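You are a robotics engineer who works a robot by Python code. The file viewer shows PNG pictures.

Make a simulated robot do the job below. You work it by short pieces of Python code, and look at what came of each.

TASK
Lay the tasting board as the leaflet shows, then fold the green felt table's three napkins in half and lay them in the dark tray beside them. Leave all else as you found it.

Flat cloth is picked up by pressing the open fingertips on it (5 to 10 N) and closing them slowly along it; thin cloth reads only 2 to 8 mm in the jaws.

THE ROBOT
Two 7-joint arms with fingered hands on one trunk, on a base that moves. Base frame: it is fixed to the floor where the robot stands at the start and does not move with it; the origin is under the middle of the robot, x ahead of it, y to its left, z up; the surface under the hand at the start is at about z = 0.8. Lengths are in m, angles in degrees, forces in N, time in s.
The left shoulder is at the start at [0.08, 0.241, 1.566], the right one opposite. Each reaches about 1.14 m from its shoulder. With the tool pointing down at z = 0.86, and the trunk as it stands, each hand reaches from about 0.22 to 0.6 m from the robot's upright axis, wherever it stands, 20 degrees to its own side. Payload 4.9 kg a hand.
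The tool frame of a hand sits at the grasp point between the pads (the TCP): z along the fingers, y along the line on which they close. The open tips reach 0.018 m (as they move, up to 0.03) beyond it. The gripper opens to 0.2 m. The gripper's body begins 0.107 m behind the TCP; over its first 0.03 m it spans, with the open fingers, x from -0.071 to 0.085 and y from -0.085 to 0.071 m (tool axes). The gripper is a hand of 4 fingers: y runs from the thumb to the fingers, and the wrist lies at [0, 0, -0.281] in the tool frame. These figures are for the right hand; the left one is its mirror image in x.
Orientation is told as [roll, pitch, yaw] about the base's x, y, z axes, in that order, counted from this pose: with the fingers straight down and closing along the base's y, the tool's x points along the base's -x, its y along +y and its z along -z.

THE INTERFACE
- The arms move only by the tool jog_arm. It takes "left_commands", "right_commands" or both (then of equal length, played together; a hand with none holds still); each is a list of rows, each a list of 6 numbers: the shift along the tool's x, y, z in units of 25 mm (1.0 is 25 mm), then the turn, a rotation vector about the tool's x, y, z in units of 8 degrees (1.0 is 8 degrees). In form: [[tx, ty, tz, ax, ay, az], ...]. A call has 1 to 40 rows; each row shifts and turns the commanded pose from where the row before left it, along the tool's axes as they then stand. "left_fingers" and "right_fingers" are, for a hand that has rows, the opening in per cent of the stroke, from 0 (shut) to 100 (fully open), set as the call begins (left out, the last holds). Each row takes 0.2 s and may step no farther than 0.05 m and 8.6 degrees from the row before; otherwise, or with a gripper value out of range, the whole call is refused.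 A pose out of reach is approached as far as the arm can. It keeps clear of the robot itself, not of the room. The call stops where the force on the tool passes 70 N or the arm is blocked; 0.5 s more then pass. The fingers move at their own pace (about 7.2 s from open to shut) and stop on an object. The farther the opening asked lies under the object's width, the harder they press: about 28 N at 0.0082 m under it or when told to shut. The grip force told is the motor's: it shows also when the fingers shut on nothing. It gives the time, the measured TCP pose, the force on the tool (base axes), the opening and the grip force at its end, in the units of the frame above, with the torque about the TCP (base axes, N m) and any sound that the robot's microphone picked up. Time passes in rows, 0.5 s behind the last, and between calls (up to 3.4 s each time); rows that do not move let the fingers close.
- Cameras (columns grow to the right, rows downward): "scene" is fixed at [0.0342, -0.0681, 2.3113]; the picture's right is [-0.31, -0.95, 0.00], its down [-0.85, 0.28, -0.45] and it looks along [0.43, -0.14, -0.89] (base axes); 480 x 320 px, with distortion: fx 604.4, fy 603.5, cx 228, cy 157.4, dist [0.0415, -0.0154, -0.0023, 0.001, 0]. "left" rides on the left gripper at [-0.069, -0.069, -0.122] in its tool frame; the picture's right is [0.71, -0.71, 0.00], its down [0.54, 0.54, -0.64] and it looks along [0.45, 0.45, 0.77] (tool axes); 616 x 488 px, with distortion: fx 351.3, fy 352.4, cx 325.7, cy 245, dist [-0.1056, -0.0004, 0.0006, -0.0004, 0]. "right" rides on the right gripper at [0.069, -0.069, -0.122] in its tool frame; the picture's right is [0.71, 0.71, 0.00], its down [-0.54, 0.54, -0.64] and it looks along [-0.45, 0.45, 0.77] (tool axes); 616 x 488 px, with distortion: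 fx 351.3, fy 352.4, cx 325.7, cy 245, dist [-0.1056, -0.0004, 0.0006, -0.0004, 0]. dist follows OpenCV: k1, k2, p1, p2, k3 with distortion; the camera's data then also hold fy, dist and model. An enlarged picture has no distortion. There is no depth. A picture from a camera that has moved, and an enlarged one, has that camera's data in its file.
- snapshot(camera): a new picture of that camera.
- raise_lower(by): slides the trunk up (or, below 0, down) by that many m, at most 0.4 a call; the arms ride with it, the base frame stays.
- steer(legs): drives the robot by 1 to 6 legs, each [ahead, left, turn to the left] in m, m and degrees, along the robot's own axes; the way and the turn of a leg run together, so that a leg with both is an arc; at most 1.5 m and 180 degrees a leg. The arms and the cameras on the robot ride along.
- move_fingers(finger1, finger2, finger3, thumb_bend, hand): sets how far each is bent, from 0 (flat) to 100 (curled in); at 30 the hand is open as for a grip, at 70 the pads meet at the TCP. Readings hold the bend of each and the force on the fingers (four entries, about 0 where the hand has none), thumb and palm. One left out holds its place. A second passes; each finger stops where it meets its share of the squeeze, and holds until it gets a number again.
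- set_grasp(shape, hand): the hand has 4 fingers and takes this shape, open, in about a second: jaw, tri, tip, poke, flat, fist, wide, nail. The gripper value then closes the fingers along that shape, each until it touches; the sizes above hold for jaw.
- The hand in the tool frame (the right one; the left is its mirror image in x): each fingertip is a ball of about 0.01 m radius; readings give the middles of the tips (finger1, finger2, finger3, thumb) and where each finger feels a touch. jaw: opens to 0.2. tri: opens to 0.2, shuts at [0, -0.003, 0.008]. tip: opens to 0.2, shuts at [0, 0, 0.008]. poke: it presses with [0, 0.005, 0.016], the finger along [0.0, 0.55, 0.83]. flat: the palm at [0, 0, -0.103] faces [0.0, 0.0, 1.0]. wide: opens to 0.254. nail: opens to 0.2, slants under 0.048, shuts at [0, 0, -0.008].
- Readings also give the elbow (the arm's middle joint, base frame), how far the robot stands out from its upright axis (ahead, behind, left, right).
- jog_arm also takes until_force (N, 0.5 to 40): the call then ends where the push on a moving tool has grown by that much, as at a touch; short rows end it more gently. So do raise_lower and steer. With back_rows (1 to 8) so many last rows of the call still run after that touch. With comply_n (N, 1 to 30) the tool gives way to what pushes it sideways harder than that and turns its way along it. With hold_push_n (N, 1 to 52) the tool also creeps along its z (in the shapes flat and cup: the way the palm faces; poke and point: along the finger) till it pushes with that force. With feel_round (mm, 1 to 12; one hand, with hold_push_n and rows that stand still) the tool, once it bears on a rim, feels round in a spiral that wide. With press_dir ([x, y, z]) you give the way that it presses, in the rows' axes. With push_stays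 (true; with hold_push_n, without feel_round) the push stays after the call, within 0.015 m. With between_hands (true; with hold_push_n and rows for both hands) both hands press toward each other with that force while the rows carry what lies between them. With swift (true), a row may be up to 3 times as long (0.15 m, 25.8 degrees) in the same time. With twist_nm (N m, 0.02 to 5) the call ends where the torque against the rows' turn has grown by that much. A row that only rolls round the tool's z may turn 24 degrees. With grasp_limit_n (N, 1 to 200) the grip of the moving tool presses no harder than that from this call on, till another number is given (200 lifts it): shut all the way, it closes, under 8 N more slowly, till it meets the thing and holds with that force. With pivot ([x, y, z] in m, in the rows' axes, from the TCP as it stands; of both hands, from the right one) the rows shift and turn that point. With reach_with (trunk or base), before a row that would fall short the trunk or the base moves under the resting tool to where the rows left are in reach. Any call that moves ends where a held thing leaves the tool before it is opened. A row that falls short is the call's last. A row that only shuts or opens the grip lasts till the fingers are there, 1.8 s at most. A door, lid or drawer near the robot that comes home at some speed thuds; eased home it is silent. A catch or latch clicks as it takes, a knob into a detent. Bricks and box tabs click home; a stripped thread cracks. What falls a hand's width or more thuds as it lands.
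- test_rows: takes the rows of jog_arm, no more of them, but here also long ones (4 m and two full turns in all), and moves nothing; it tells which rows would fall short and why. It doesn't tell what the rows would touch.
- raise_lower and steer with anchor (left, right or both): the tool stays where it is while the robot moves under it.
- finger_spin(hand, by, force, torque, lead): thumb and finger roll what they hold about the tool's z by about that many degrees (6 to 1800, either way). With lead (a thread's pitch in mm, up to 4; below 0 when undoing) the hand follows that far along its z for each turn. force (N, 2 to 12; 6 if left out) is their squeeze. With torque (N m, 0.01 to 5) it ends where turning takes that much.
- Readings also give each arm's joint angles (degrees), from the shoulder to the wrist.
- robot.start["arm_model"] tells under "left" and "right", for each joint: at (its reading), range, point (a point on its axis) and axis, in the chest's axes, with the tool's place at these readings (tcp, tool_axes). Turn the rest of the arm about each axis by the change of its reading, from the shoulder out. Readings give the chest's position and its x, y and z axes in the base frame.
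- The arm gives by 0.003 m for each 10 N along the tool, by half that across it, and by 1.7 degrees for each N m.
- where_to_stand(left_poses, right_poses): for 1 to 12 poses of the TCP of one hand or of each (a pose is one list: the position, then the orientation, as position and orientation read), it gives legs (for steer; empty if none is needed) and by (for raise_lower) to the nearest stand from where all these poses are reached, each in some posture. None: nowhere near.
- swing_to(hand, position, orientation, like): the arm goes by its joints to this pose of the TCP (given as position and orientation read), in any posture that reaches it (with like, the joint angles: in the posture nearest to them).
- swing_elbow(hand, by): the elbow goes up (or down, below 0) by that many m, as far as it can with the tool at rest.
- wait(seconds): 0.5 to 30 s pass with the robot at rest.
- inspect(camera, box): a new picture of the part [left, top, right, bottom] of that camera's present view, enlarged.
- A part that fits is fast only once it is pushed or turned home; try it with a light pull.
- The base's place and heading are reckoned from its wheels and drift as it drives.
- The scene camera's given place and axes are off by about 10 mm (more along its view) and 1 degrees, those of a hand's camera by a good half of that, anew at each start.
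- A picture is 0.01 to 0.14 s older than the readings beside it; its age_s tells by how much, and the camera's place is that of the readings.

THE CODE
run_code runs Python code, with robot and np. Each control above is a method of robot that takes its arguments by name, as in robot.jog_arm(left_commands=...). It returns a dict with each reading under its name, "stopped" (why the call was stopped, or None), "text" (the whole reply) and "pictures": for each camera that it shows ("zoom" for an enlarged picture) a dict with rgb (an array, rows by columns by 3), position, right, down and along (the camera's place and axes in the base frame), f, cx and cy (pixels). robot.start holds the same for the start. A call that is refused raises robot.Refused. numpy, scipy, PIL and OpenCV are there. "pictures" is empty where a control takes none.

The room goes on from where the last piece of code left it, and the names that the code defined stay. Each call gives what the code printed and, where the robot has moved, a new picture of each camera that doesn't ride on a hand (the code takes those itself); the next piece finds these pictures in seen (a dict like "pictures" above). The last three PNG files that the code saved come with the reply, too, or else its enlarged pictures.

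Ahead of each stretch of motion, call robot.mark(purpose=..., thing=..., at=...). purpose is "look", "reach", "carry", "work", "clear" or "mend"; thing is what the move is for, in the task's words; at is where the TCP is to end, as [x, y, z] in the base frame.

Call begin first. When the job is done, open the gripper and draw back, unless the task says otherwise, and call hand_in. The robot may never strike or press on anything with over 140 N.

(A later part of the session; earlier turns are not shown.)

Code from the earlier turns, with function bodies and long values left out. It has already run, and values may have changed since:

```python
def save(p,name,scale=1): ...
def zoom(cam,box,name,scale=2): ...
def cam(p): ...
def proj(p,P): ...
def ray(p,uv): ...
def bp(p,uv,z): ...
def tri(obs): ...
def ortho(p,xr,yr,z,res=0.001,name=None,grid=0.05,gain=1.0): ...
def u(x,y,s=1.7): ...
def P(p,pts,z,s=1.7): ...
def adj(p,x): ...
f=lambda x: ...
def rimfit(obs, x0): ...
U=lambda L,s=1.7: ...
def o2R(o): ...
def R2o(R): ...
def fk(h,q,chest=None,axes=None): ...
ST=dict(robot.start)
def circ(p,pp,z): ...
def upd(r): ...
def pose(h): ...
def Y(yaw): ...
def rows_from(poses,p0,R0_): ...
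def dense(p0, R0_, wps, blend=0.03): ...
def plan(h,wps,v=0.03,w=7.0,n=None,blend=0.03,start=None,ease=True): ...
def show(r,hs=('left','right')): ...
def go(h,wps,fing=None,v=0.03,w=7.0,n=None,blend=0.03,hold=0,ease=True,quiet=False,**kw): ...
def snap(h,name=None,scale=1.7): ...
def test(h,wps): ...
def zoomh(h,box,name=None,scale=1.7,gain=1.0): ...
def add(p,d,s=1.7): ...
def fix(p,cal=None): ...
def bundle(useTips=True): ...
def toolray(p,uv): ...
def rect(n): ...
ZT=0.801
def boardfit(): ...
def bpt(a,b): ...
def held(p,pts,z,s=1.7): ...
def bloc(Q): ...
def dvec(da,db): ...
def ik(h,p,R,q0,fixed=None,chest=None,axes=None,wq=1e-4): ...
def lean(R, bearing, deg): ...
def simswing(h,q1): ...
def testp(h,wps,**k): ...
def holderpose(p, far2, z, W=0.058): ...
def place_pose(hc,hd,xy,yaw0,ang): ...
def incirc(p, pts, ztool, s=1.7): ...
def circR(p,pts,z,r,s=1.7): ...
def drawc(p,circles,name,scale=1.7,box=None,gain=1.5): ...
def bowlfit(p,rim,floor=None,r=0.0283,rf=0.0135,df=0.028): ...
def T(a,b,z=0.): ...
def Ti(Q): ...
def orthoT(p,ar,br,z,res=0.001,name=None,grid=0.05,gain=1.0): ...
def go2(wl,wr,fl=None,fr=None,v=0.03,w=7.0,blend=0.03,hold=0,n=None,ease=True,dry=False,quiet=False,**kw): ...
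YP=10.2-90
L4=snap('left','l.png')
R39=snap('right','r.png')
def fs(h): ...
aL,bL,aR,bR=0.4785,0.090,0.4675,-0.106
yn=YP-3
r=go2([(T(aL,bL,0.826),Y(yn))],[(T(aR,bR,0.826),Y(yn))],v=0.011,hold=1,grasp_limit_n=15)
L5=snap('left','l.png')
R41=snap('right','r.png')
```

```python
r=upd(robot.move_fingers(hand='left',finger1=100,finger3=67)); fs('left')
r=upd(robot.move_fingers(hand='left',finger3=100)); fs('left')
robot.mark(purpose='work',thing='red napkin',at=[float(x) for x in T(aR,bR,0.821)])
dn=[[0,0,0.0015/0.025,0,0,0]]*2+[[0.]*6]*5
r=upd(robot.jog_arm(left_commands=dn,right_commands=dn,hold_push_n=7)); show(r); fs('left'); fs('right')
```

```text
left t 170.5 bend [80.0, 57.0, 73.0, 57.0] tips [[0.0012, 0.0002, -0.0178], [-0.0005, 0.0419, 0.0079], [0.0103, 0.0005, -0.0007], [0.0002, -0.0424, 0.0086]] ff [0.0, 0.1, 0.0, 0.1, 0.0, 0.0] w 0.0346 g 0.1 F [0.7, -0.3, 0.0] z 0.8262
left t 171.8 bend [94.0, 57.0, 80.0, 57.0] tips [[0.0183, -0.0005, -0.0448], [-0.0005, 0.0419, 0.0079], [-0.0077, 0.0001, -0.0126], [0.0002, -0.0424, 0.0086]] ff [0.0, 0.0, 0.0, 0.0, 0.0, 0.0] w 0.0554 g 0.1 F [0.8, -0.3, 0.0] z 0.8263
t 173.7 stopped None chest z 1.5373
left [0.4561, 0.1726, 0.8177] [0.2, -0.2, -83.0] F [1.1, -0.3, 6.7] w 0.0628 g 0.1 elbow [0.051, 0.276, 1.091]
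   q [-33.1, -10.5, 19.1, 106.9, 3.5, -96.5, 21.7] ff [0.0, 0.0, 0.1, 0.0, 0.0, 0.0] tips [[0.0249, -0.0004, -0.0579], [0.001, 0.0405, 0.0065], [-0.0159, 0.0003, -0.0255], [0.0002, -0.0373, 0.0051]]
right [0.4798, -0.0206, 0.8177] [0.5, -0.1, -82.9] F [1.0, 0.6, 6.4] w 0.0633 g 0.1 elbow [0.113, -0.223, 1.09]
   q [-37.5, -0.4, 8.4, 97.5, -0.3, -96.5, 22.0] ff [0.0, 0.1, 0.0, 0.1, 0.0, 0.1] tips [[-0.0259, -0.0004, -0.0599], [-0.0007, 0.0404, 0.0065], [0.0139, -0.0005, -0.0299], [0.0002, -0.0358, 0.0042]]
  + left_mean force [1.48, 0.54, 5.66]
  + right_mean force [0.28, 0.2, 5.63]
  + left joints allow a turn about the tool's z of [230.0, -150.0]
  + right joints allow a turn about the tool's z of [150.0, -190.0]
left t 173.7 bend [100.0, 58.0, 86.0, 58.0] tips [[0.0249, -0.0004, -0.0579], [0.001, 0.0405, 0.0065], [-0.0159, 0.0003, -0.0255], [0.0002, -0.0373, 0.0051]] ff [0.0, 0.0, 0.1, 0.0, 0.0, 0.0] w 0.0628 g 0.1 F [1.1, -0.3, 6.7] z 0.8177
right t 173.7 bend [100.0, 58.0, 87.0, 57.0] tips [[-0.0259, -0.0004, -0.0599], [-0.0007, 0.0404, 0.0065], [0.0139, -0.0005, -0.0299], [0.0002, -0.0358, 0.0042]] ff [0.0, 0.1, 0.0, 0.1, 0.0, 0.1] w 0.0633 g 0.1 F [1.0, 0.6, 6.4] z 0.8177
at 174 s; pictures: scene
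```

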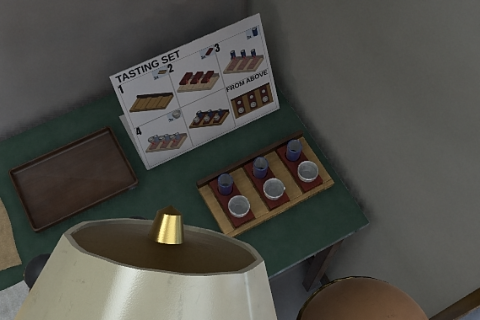

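```python
r=upd(robot.move_fingers(hand='right',finger2=70,thumb_bend=70)); fs('right')
r=upd(robot.move_fingers(hand='left',finger2=70,thumb_bend=70)); fs('right'); fs('left')
L6=snap('left','l.png'); R42=snap('right','r.png')
```

```text
right t 175.0 bend [100.0, 61.0, 87.0, 70.0] tips [[-0.0259, -0.0004, -0.0599], [-0.0003, 0.0296, 0.0101], [0.0139, -0.0005, -0.0299], [0.0002, -0.0214, 0.0089]] ff [0.0, 0.0, 0.0, 0.0, 0.1, 0.0] w 0.0632 g 0.0 F [-2.2, 0.9, 15.2] z 0.8218
right t 176.3 bend [100.0, 67.0, 87.0, 70.0] tips [[-0.0259, -0.0004, -0.0599], [0.0003, 0.018, 0.0082], [0.0139, -0.0005, -0.0299], [-0.0005, -0.0048, 0.0028]] ff [0.0, 0.1, 0.0, 0.0, 0.1, 0.1] w 0.0538 g 0.0 F [3.0, 1.8, 10.0] z 0.8194
left t 176.3 bend [100.0, 61.0, 87.0, 70.0] tips [[0.0261, -0.0003, -0.059], [-0.0004, 0.029, 0.0084], [-0.0159, -0.0003, -0.0267], [-0.0001, -0.0282, 0.0132]] ff [0.0, 0.1, 0.0, 0.0, 4.1, 0.0] w 0.0664 g 1.7 F [-8.5, -0.2, 23.3] z 0.823
at 177 s; pictures: scene, l.png, r.png
```

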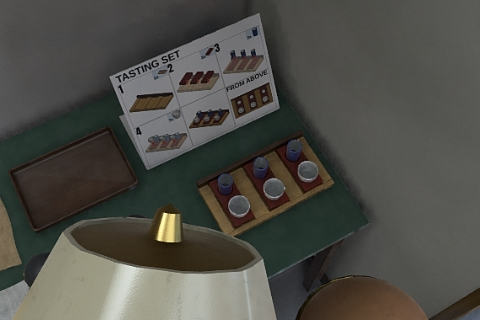

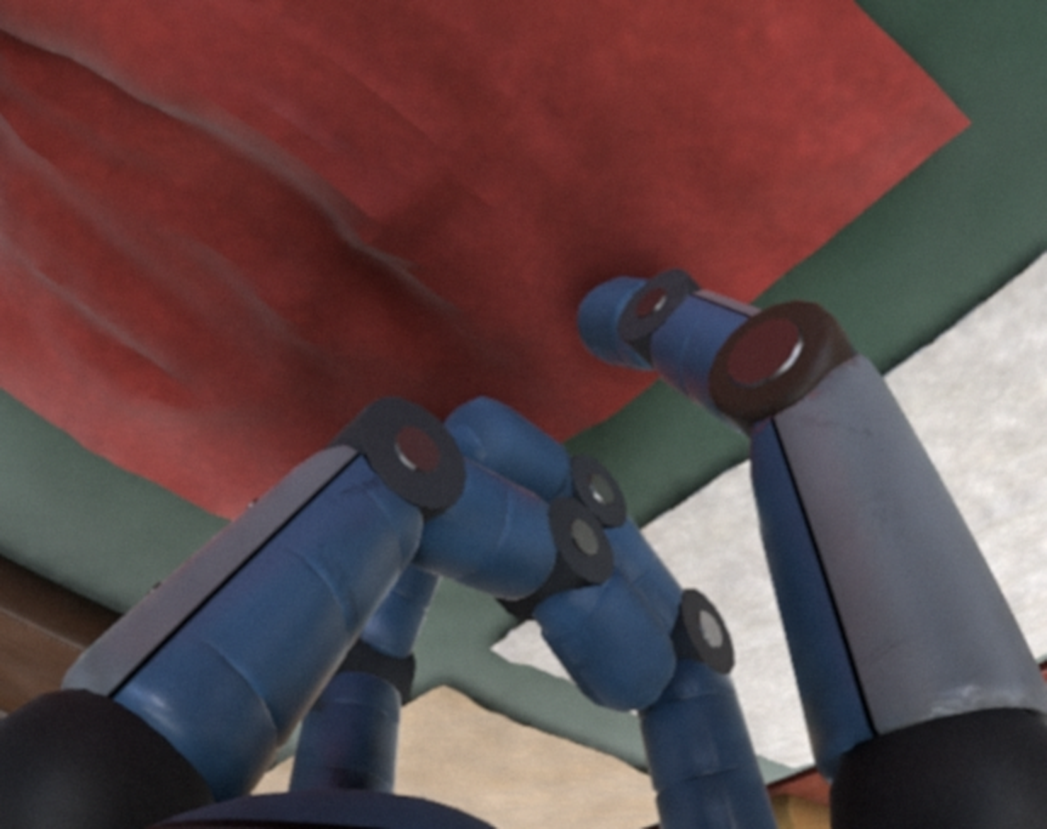

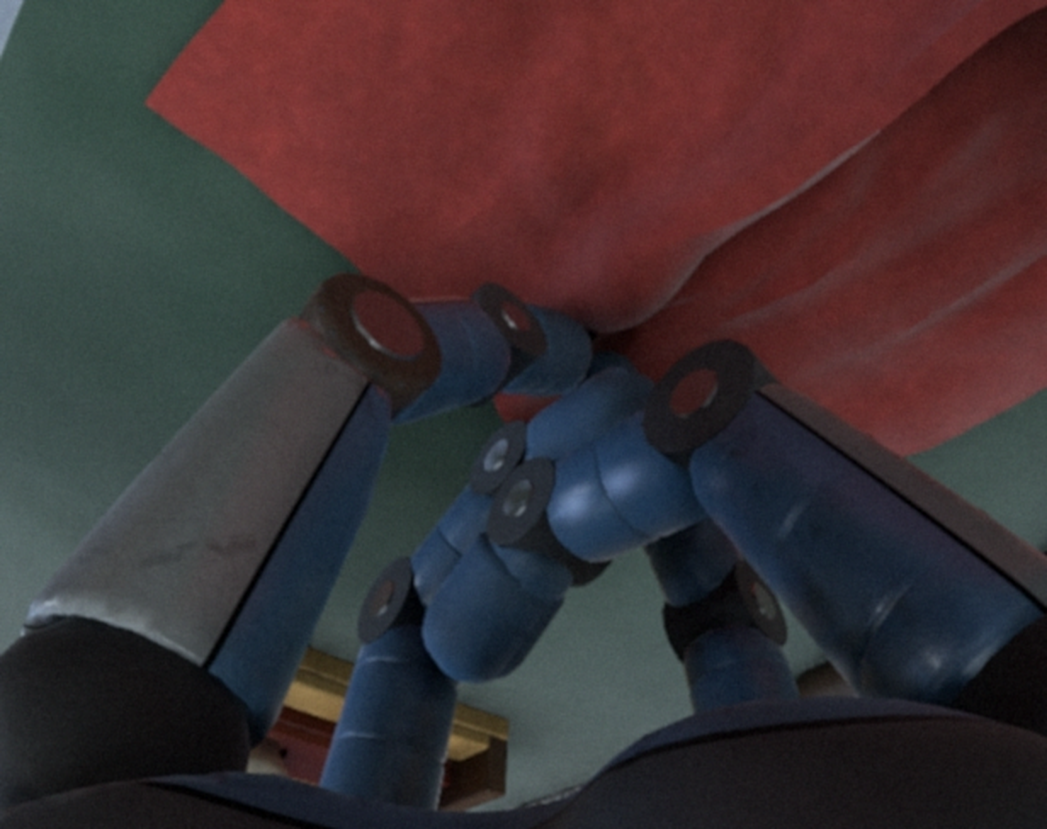

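```python
st=[[0.]*6]*6
r=upd(robot.jog_arm(left_commands=st,right_commands=st,hold_push_n=6)); show(r); fs('left'); fs('right')
L6=snap('left','l.png'); R42=snap('right','r.png')
```

```text
t 178.9 stopped None chest z 1.5374
left [0.4563, 0.1724, 0.8188] [0.2, -0.2, -83.0] F [3.6, -0.5, 8.1] w 0.0525 g 3.9 elbow [0.051, 0.276, 1.091]
   q [-33.0, -10.5, 19.1, 107.1, 3.5, -96.7, 21.7] ff [0.0, 7.3, 0.0, 0.0, 0.1, 0.0] tips [[0.0261, -0.0003, -0.059], [-0.0004, 0.0232, 0.0077], [-0.0159, -0.0001, -0.0275], [-0.0002, -0.0041, 0.0029]]
right [0.4804, -0.0206, 0.8206] [0.2, -0.1, -82.8] F [3.1, 1.0, 5.3] w 0.0542 g 0.0 elbow [0.115, -0.222, 1.09]
   q [-37.4, -0.2, 8.4, 97.6, -0.2, -97.2, 21.9] ff [0.1, 0.1, 0.0, 0.0, 0.0, 0.0] tips [[-0.0259, -0.0004, -0.0599], [0.0, 0.0127, 0.009], [0.0139, -0.0005, -0.0299], [-0.0003, -0.0047, 0.0038]]
  + left_mean force [3.66, 0.91, 6.1]
  + left_touch [None, [0.0018, 0.0205, 0.0194], None, None]
  + right_mean force [2.93, 0.86, 6.6]
  + left joints allow a turn about the tool's z of [230.0, -150.0]
  + right joints allow a turn about the tool's z of [150.0, -190.0]
left t 178.9 bend [100.0, 65.0, 87.0, 71.0] tips [[0.0261, -0.0003, -0.059], [-0.0004, 0.0232, 0.0077], [-0.0159, -0.0001, -0.0275], [-0.0002, -0.0041, 0.0029]] ff [0.0, 7.3, 0.0, 0.0, 0.1, 0.0] w 0.0525 g 3.9 F [3.6, -0.5, 8.1] z 0.8188
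right t 178.9 bend [100.0, 68.0, 87.0, 70.0] tips [[-0.0259, -0.0004, -0.0599], [0.0, 0.0127, 0.009], [0.0139, -0.0005, -0.0299], [-0.0003, -0.0047, 0.0038]] ff [0.1, 0.1, 0.0, 0.0, 0.0, 0.0] w 0.0542 g 0.0 F [3.1, 1.0, 5.3] z 0.8206
at 179 s; pictures: scene, l.png, r.png
```

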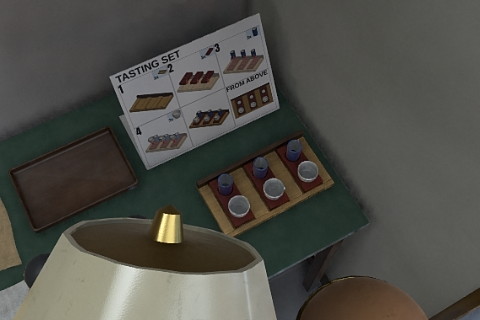

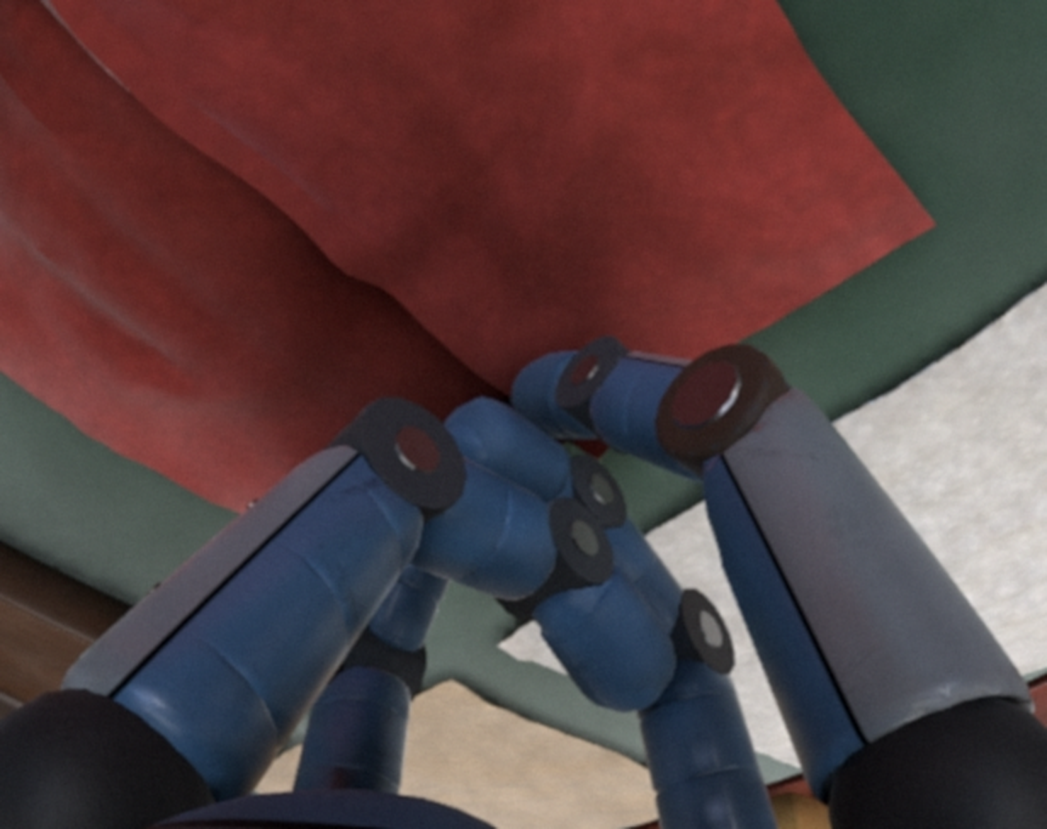

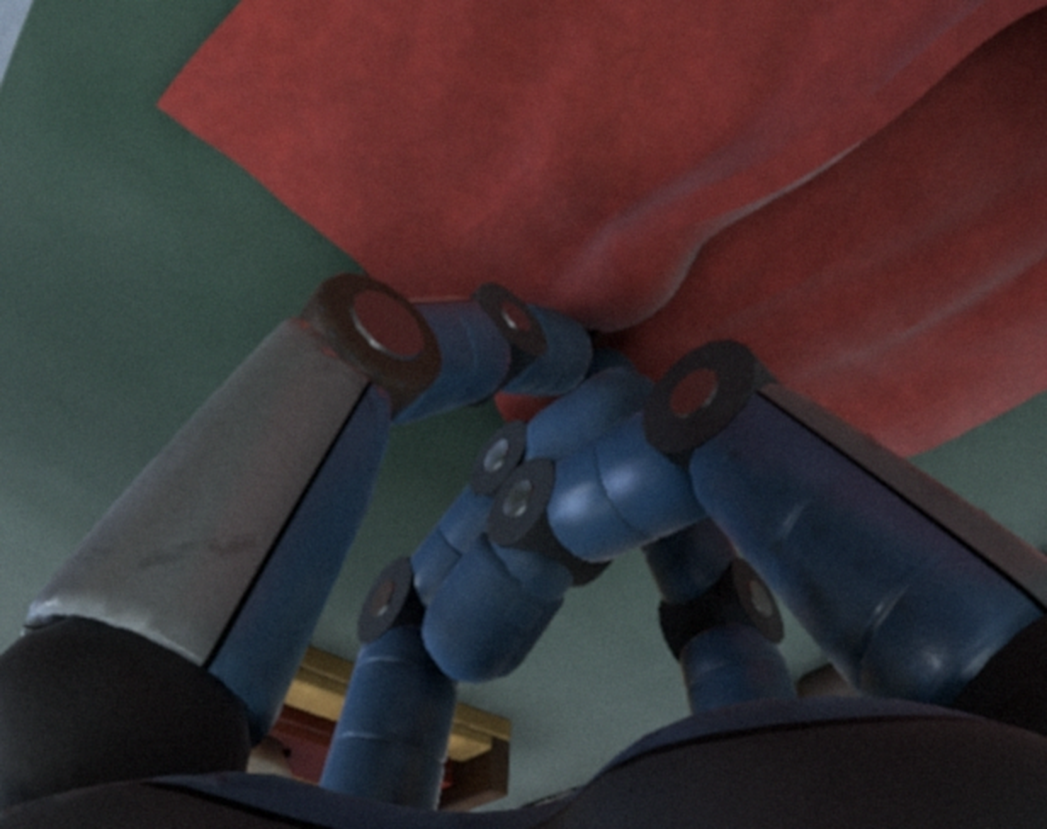

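```python
_=zoomh('right',[270,140,430,280],'z1.png',gain=2.2)
_=zoomh('left',[230,170,400,310],'z2.png',gain=2.2)
print(ST['text'] if 'text' in ST else '')
print(r['text'])
```

```text
t: 0.0
left_position: [0.5869, -0.0229, 0.9633]
left_orientation: [0.2, 0.0, -0.2]
left_ft_force: [0.0, 0.0, 0.0]
left_ft_torque: [0.0, 0.0, 0.0]
left_width: 0.1999
left_gripper_force: 0.1
left_shape: jaw
left_bend: [30.0, 30.0, 30.0, 30.0]
left_finger forces: [0.0, 0.0, 0.1, 0.0, 0.0, 0.0]
left_fingertips: [[-0.1104, 0.0002, 0.0076], [0.0002, 0.1097, 0.0069], [0.1104, 0.0007, 0.0078], [0.0002, -0.1103, 0.0087]]
left_joint angles: [-80.0, 39.2, 81.8, 93.1, -39.2, -97.5, 84.2]
left_elbow: [0.17, -0.035, 1.223]
right_position: [0.3994, -0.4308, 0.962]
right_orientation: [0.1, 0.0, 0.0]
right_ft_force: [0.0, 0.0, 0.0]
right_ft_torque: [0.0, 0.0, 0.0]
right_width: 0.1999
right_gripper_force: 0.0
right_shape: jaw
right_bend: [30.0, 30.0, 30.0, 30.0]
right_finger forces: [0.0, 0.1, 0.0, 0.0, 0.0, 0.1]
right_fingertips: [[0.1086, -0.0003, 0.008], [0.0006, 0.1096, 0.0078], [-0.1086, 0.0, 0.0078], [-0.0003, -0.1103, 0.0076]]
right_joint angles: [-64.1, -41.2, 62.7, 122.4, 36.2, -98.4, -75.3]
right_elbow: [-0.009, -0.509, 1.217]
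trunk travel left (down, up): [-0.584, 0.256]
robot x, y, heading: [0.0018, 0.0024, 0.0]
stands out: [0.71, 0.3, 0.34, 0.6]
chest position: [0.0037, -0.0041, 1.5656]
chest axes: [[1.0, 0.0001, -0.0024], [-0.0001, 1.0, 0.0026], [0.0024, -0.0026, 1.0]]
t: 178.9
left_position: [0.4563, 0.1724, 0.8188]
left_orientation: [0.2, -0.2, -83.0]
left_ft_force: [3.6, -0.5, 8.1]
left_mean force: [3.66, 0.91, 6.1]
left_ft_torque: [0.03, 0.14, 0.27]
left_width: 0.0525
left_gripper_force: 3.9
left_shape: fingers
left_bend: [100.0, 65.0, 87.0, 71.0]
left_finger forces: [0.0, 7.3, 0.0, 0.0, 0.1, 0.0]
left_fingertips: [[0.0261, -0.0003, -0.059], [-0.0004, 0.0232, 0.0077], [-0.0159, -0.0001, -0.0275], [-0.0002, -0.0041, 0.0029]]
left_touch: [-, [0.0018, 0.0205, 0.0194], -, -]
left_joint angles: [-33.0, -10.5, 19.1, 107.1, 3.5, -96.7, 21.7]
left_elbow: [0.051, 0.276, 1.091]
right_position: [0.4804, -0.0206, 0.8206]
right_orientation: [0.2, -0.1, -82.8]
right_ft_force: [3.1, 1.0, 5.3]
right_mean force: [2.93, 0.86, 6.6]
right_ft_torque: [-0.09, -0.23, 0.05]
right_width: 0.0542
right_gripper_force: 0.0
right_shape: fingers
right_bend: [100.0, 68.0, 87.0, 70.0]
right_finger forces: [0.1, 0.1, 0.0, 0.0, 0.0, 0.0]
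right_fingertips: [[-0.0259, -0.0004, -0.0599], [0.0, 0.0127, 0.009], [0.0139, -0.0005, -0.0299], [-0.0003, -0.0047, 0.0038]]
right_joint angles: [-37.4, -0.2, 8.4, 97.6, -0.2, -97.2, 21.9]
right_elbow: [0.115, -0.222, 1.09]
left joints allow a turn about the tool's z of: [230.0, -150.0]
right joints allow a turn about the tool's z of: [150.0, -190.0]
trunk travel left (down, up): [-0.555, 0.285]
robot x, y, heading: [0.0018, 0.0024, 0.0]
stands out: [0.55, 0.3, 0.35, 0.35]
chest position: [0.0029, 0.0006, 1.5374]
chest axes: [[1.0, 0.0001, -0.0019], [-0.0001, 1.0, -0.0004], [0.0019, 0.0004, 1.0]]
at 179 s; pictures: z1.png, z2.png
```

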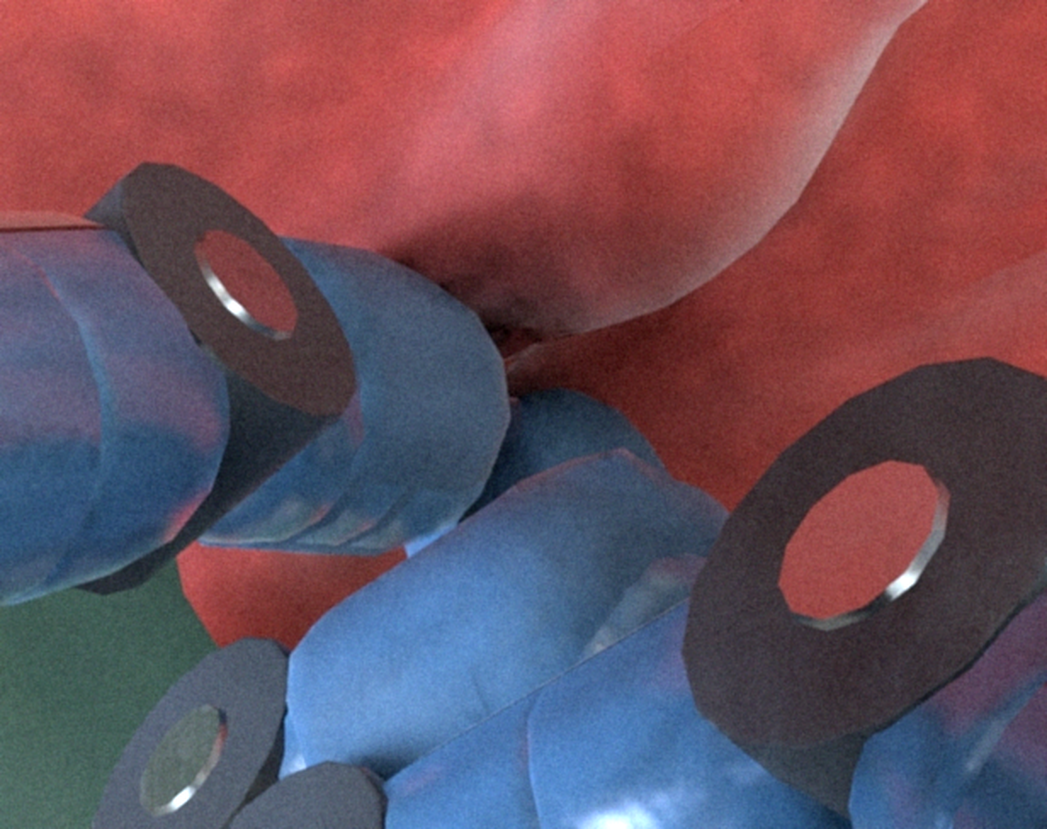

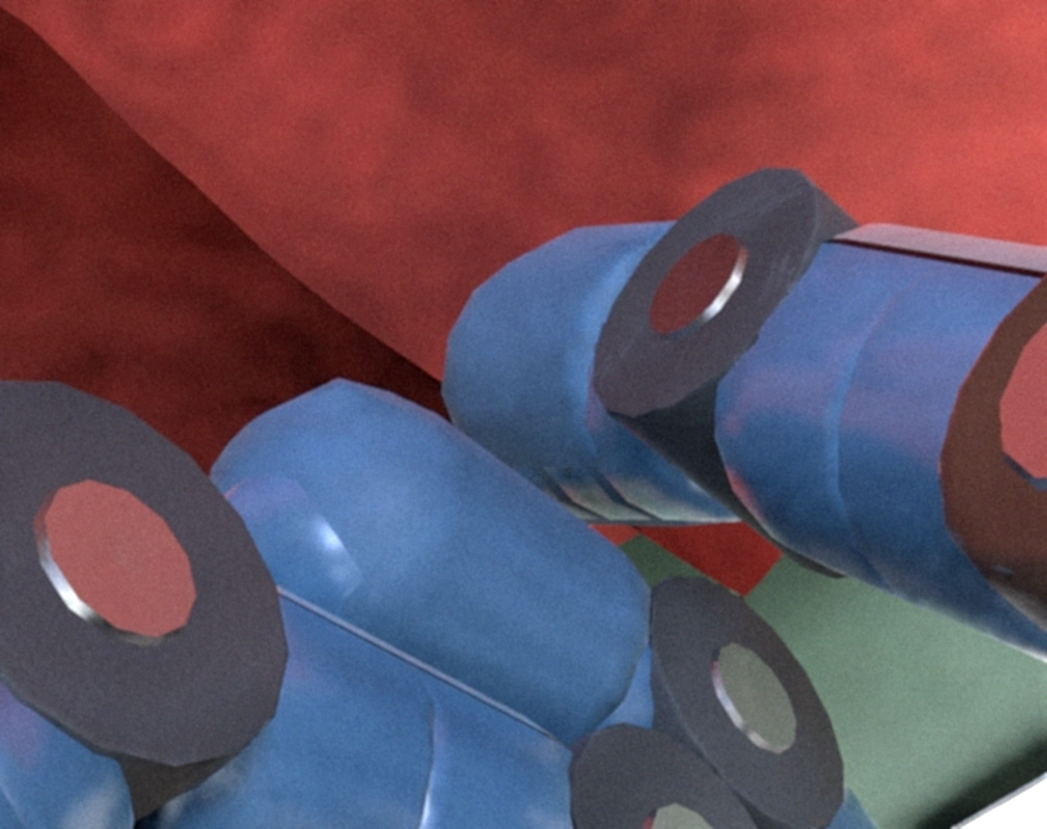

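```python
st=[[0.]*6]*2
r=upd(robot.jog_arm(left_commands=st,right_commands=st,hold_push_n=4,grasp_limit_n=200)); fs('left'); fs('right')
r=upd(robot.move_fingers(hand='left',finger2=73)); fs('left')
r=upd(robot.move_fingers(hand='right',finger2=73)); fs('left'); fs('right')
_=zoomh('right',[240,110,460,300],'z1.png',gain=2.0)
_=zoomh('left',[200,140,420,330],'z2.png',gain=2.0)
```

```text
left t 179.8 bend [100.0, 65.0, 88.0, 71.0] tips [[0.0256, -0.0004, -0.0598], [0.0001, 0.0228, 0.0086], [-0.0167, -0.0011, -0.03], [0.0002, -0.0052, 0.0055]] ff [0.0, 4.5, 0.1, 0.0, 0.1, 0.1] w 0.0553 g 2.5 F [2.7, -0.6, 5.2] z 0.8192
right t 179.8 bend [100.0, 68.0, 88.0, 71.0] tips [[-0.0268, 0.0006, -0.0599], [0.0, 0.0127, 0.009], [0.014, -0.0003, -0.0306], [-0.0001, -0.0067, 0.0051]] ff [0.0, 0.1, 0.0, 0.0, 0.0, 0.0] w 0.0558 g 0.1 F [1.7, 1.0, 4.1] z 0.8206
left t 180.7 bend [100.0, 67.0, 88.0, 71.0] tips [[0.0261, 0.0002, -0.0608], [-0.0001, 0.0159, 0.0081], [-0.0167, -0.0011, -0.03], [0.0002, -0.0052, 0.0055]] ff [0.0, 4.3, 0.1, 0.0, 0.0, 0.1] w 0.0553 g 2.3 F [2.8, -0.9, 5.2] z 0.819
left t 181.6 bend [100.0, 67.0, 88.0, 71.0] tips [[0.0261, 0.0002, -0.0608], [-0.0001, 0.0159, 0.0081], [-0.0167, -0.0011, -0.03], [0.0002, -0.0052, 0.0055]] ff [0.0, 4.3, 0.0, 0.1, 0.0, 0.0] w 0.0553 g 2.1 F [2.7, -0.8, 5.1] z 0.819
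right t 181.6 bend [100.0, 70.0, 88.0, 70.0] tips [[-0.0273, -0.0002, -0.0614], [0.0, 0.0099, 0.007], [0.014, -0.0003, -0.0306], [0.0006, -0.0075, 0.0059]] ff [0.0, 0.0, 0.0, 0.0, 0.0, 0.0] w 0.0568 g 0.0 F [0.6, 0.4, 2.0] z 0.8192
at 182 s; pictures: scene, z1.png, z2.png
```

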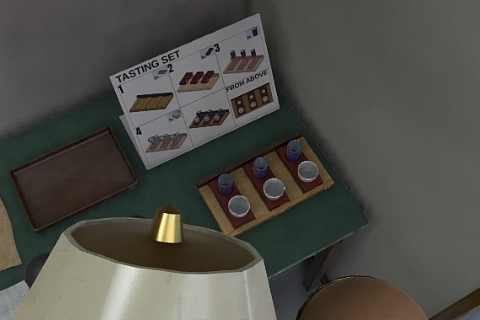

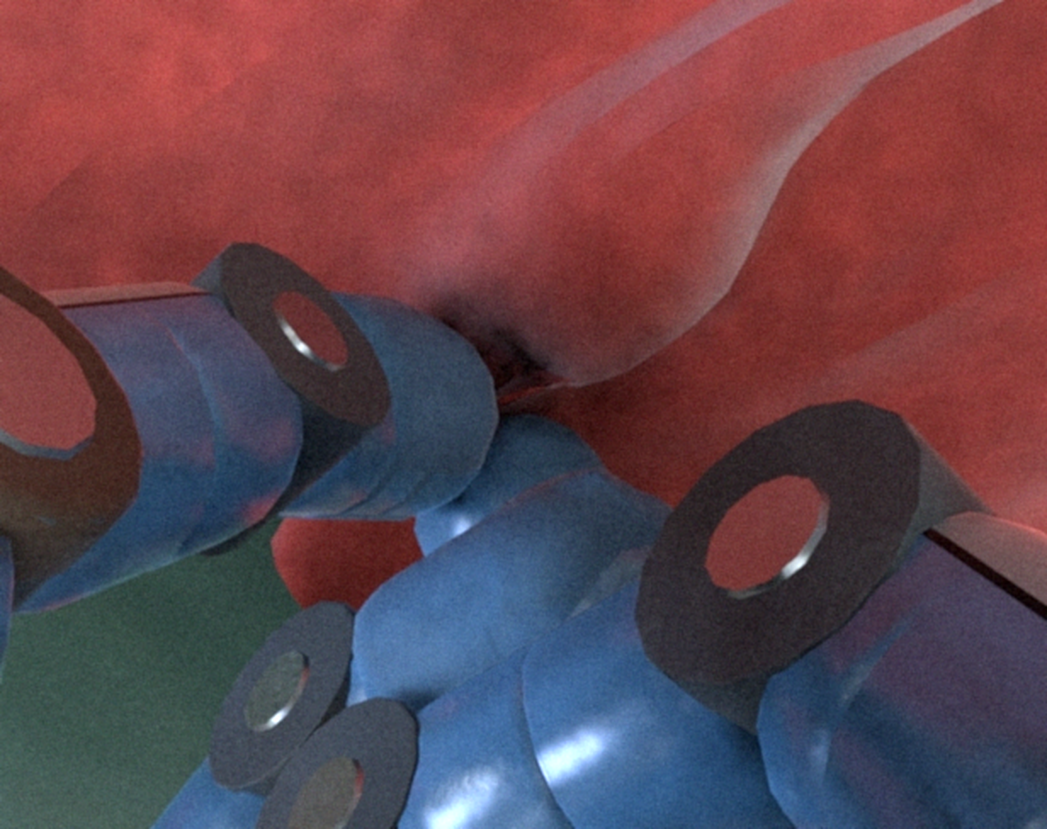

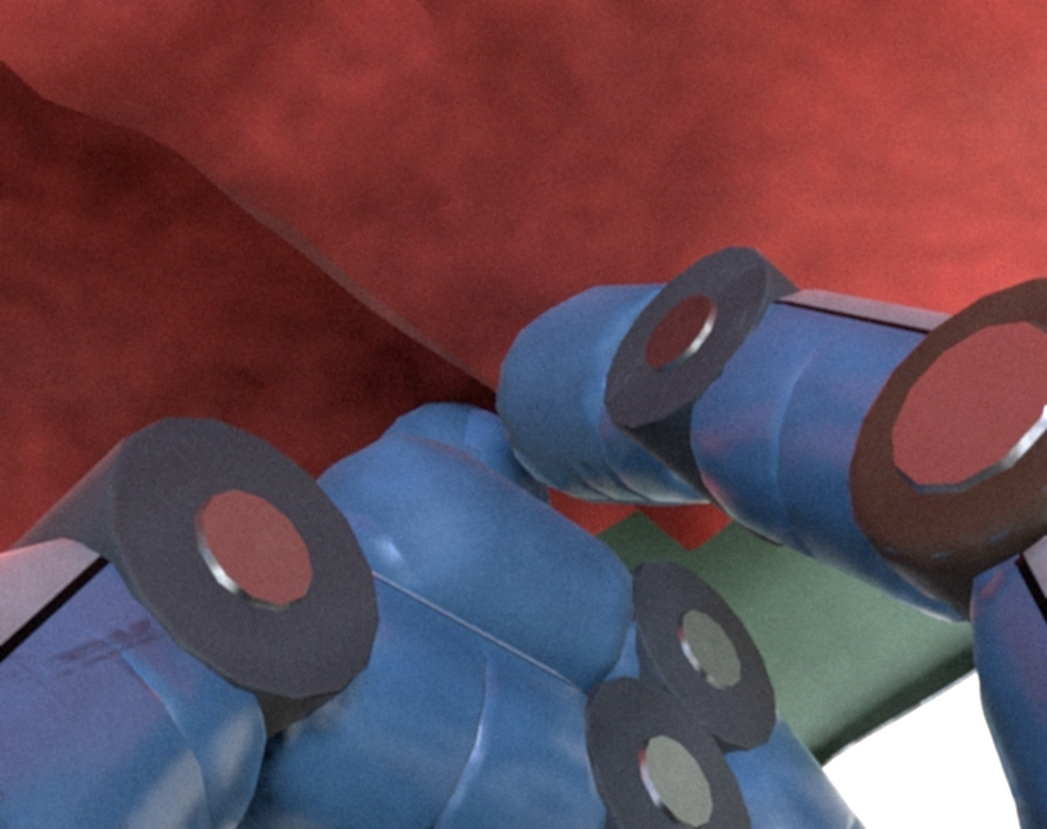

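```python
robot.mark(purpose='work',thing='red napkin',at=[float(x) for x in T(aR,bR,0.95)])
up=[[0,0,-d/0.025,0,0,0] for d in (0.001,0.001,0.001,0.002,0.004,0.006,0.006,0.004)]
r=upd(robot.jog_arm(left_commands=up,right_commands=up)); print(r['stopped']); fs('left'); fs('right')
L7=snap('left','l.png'); R43=snap('right','r.png')
```

```text
stopped in row 7 (right hand): the held thing left the tool; the commanded pose is now the measured one
left t 183.1 bend [100.0, 69.0, 88.0, 71.0] tips [[0.0261, 0.0002, -0.0608], [0.0, 0.0129, 0.0082], [-0.0167, -0.0011, -0.03], [0.0002, -0.0052, 0.0055]] ff [0.0, 0.0, 0.0, 0.0, 0.1, 0.0] w 0.0554 g 0.1 F [0.3, 0.6, -0.5] z 0.8323
right t 183.1 bend [100.0, 71.0, 88.0, 70.0] tips [[-0.0273, -0.0002, -0.0614], [-0.0001, 0.0078, 0.0062], [0.014, -0.0003, -0.0306], [0.0, -0.0075, 0.0069]] ff [0.1, 0.0, 0.0, 0.0, 0.1, 0.0] w 0.0572 g 0.0 F [-1.7, 0.3, -1.9] z 0.833
at 183 s; pictures: scene, l.png, r.png
```

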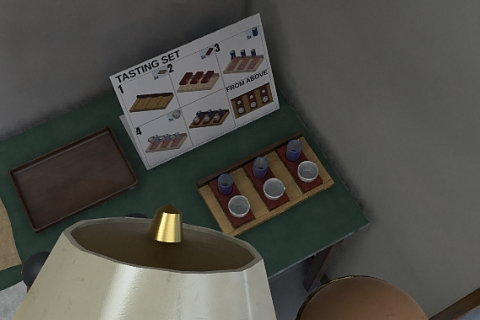

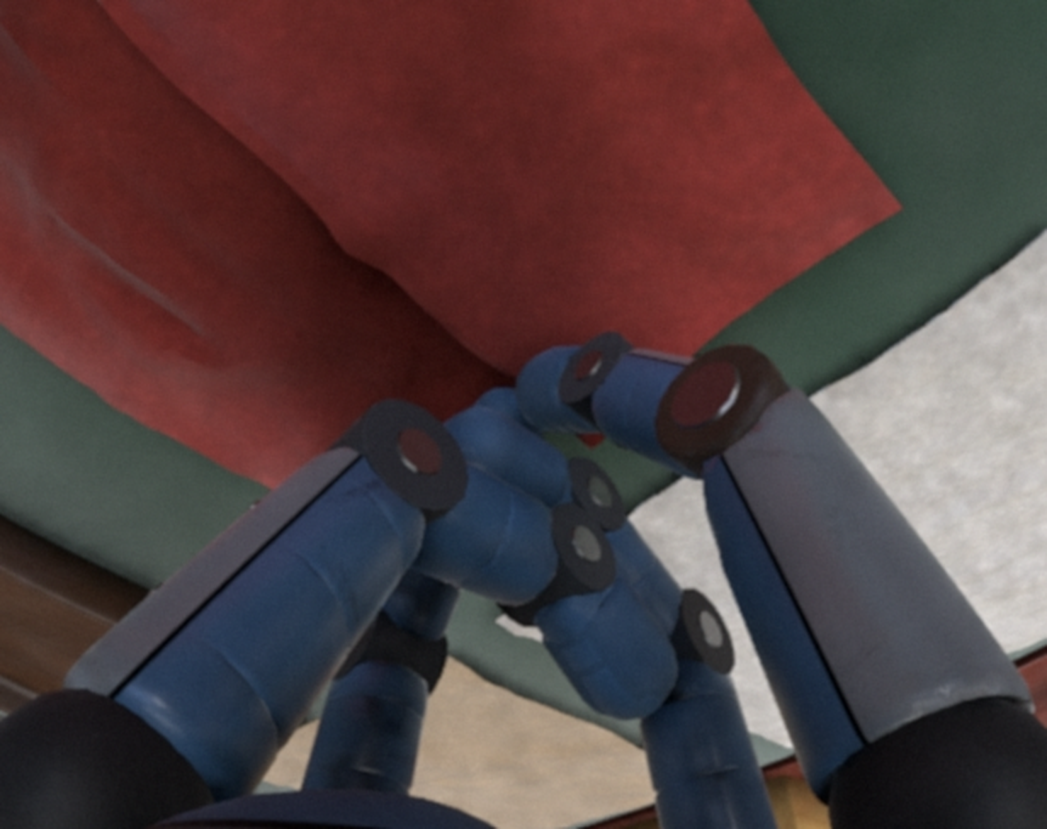

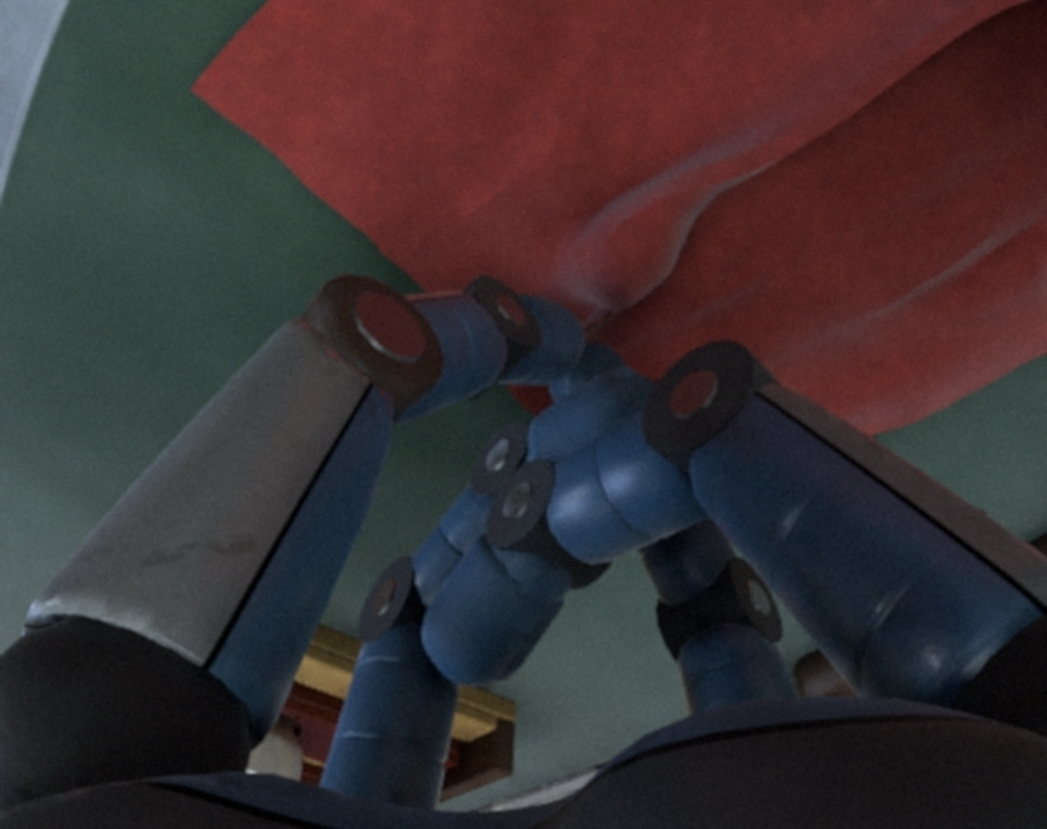

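```python
print('right near',Ti(P(fix(R41),[(110,71)],ZT)),Ti(P(fix(R42),[(158,104)],ZT)),Ti(P(fix(R43),[(191,89)],ZT)))
print('left near',Ti(P(fix(L5),[(990,134)],ZT)),Ti(P(fix(L6),[(935,224)],ZT)),Ti(P(fix(L7),[(902,208)],ZT)))
print('right far edge',Ti(P(fix(R41),[(940,462),(1040,413)],ZT)),Ti(P(fix(R42),[(915,455),(1040,396)],ZT)),Ti(P(fix(R43),[(880,434),(1040,359)],ZT)))
_=zoomh('right',[240,110,460,300],'z1.png',gain=2.0)
_=zoomh('left',[200,140,420,330],'z2.png',gain=2.0)
```

```text
right near [[ 0.3393 -0.1231  0.801 ]] [[ 0.3573 -0.1187  0.801 ]] [[ 0.3557 -0.1181  0.801 ]]
left near [[0.351  0.1263 0.801 ]] [[0.3775 0.13   0.801 ]] [[0.3776 0.1308 0.801 ]]
right far edge [[ 0.6056 -0.0548  0.801 ]
 [ 0.6124 -0.018   0.801 ]] [[ 0.5902 -0.0586  0.801 ]
 [ 0.5996 -0.0156  0.801 ]] [[ 0.5824 -0.0648  0.801 ]
 [ 0.5958 -0.0083  0.801 ]]
at 183 s; pictures: z1.png, z2.png
```

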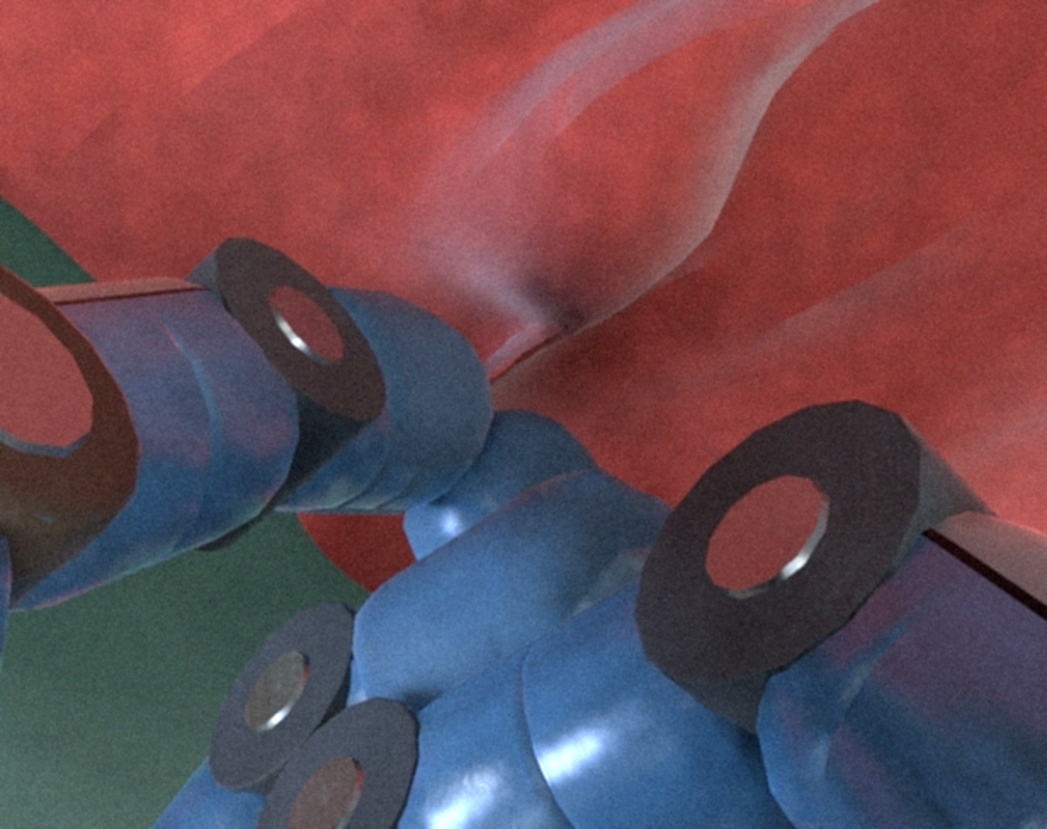

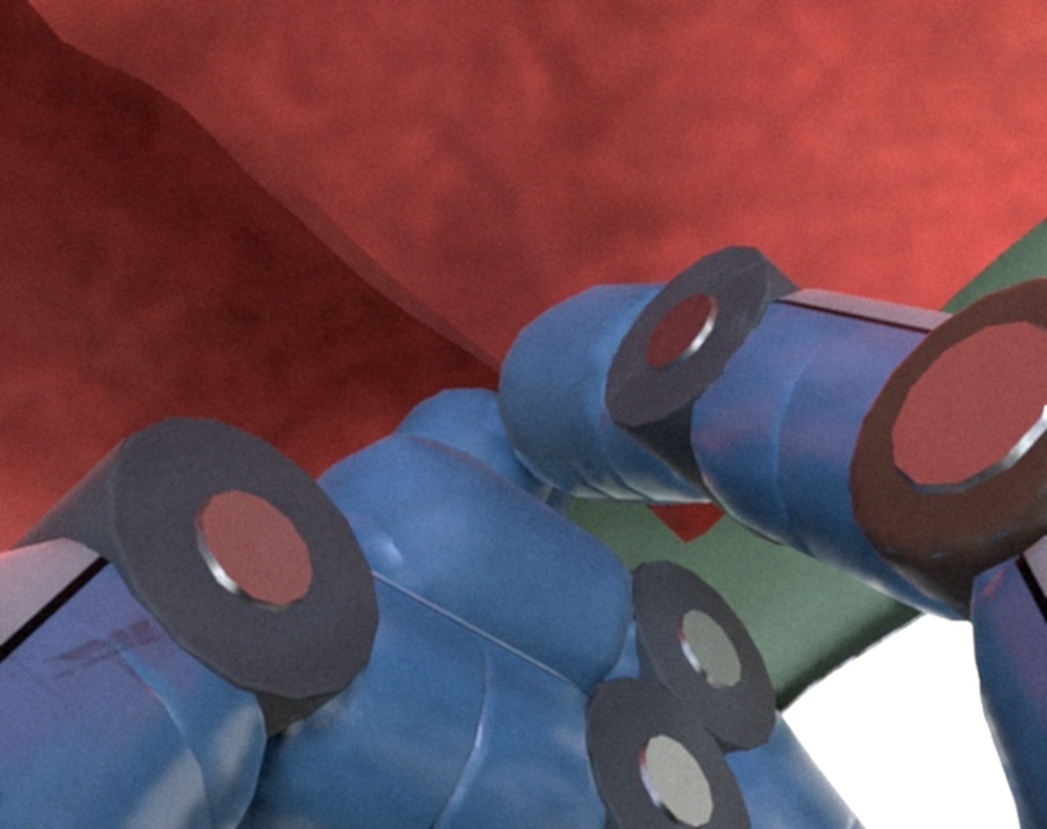

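```python
YL,YR=10.2-135-3,10.2-45-3
robot.mark(purpose='mend',thing='red napkin',at=[float(x) for x in T(0.468,-0.098,0.821)])
wl=[(T(0.479,0.089,0.85),Y(YP-8)),(T(0.479,0.084,0.862),Y(YL))]; wr=[(T(0.468,-0.105,0.85),Y(YP+2)),(T(0.468,-0.098,0.862),Y(YR))]
print(go2(wl,wr,dry=True,v=0.012,w=5))
r=go2(wl,wr,fl=28,fr=28,v=0.012,w=5); fs('left'); fs('right')
L8=snap('left','l.png'); R44=snap('right','r.png')
```

```text
(12, ['every row is in reach'])
t 186.0 stopped None chest z 1.5373
left [0.456, 0.1675, 0.8625] [0.0, -0.1, -127.9] F [1.6, -0.1, -0.9] w 0.055 g 0.1 elbow [0.057, 0.277, 1.09]
   q [-36.9, -10.0, 22.2, 112.5, 4.0, -103.1, -22.0] ff [0.0, 0.1, 0.0, 0.1, 0.0, 0.0] tips [[-0.0381, 0.0002, 0.0073], [0.001, 0.0381, 0.0081], [0.0365, -0.0001, 0.0075], [-0.0007, -0.0377, 0.0074]]
right [0.4776, -0.0136, 0.8617] [-0.1, 0.2, -37.7] F [-0.6, 1.0, -1.1] w 0.0569 g 0.0 elbow [0.119, -0.218, 1.091]
   q [-36.8, 0.4, 7.1, 102.7, 0.0, -103.1, -22.6] ff [0.0, 0.1, 0.1, 0.1, 0.1, 0.1] tips [[0.0371, 0.0005, 0.0083], [-0.0002, 0.0384, 0.0085], [-0.038, 0.0001, 0.0079], [0.0004, -0.0374, 0.0085]]
  + left joints allow a turn about the tool's z of [180.0, -200.0]
  + right joints allow a turn about the tool's z of [190.0, -150.0]
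T [[0.4785 0.0841 0.8625]] [[ 0.4676 -0.098   0.8617]]
left t 186.0 bend [59.0, 59.0, 59.0, 59.0] tips [[-0.0381, 0.0002, 0.0073], [0.001, 0.0381, 0.0081], [0.0365, -0.0001, 0.0075], [-0.0007, -0.0377, 0.0074]] ff [0.0, 0.1, 0.0, 0.1, 0.0, 0.0] w 0.055 g 0.1 F [1.6, -0.1, -0.9] z 0.8625
right t 186.0 bend [59.0, 59.0, 59.0, 58.0] tips [[0.0371, 0.0005, 0.0083], [-0.0002, 0.0384, 0.0085], [-0.038, 0.0001, 0.0079], [0.0004, -0.0374, 0.0085]] ff [0.0, 0.1, 0.1, 0.1, 0.1, 0.1] w 0.0569 g 0.0 F [-0.6, 1.0, -1.1] z 0.8617
at 186 s; pictures: scene, l.png, r.png
```

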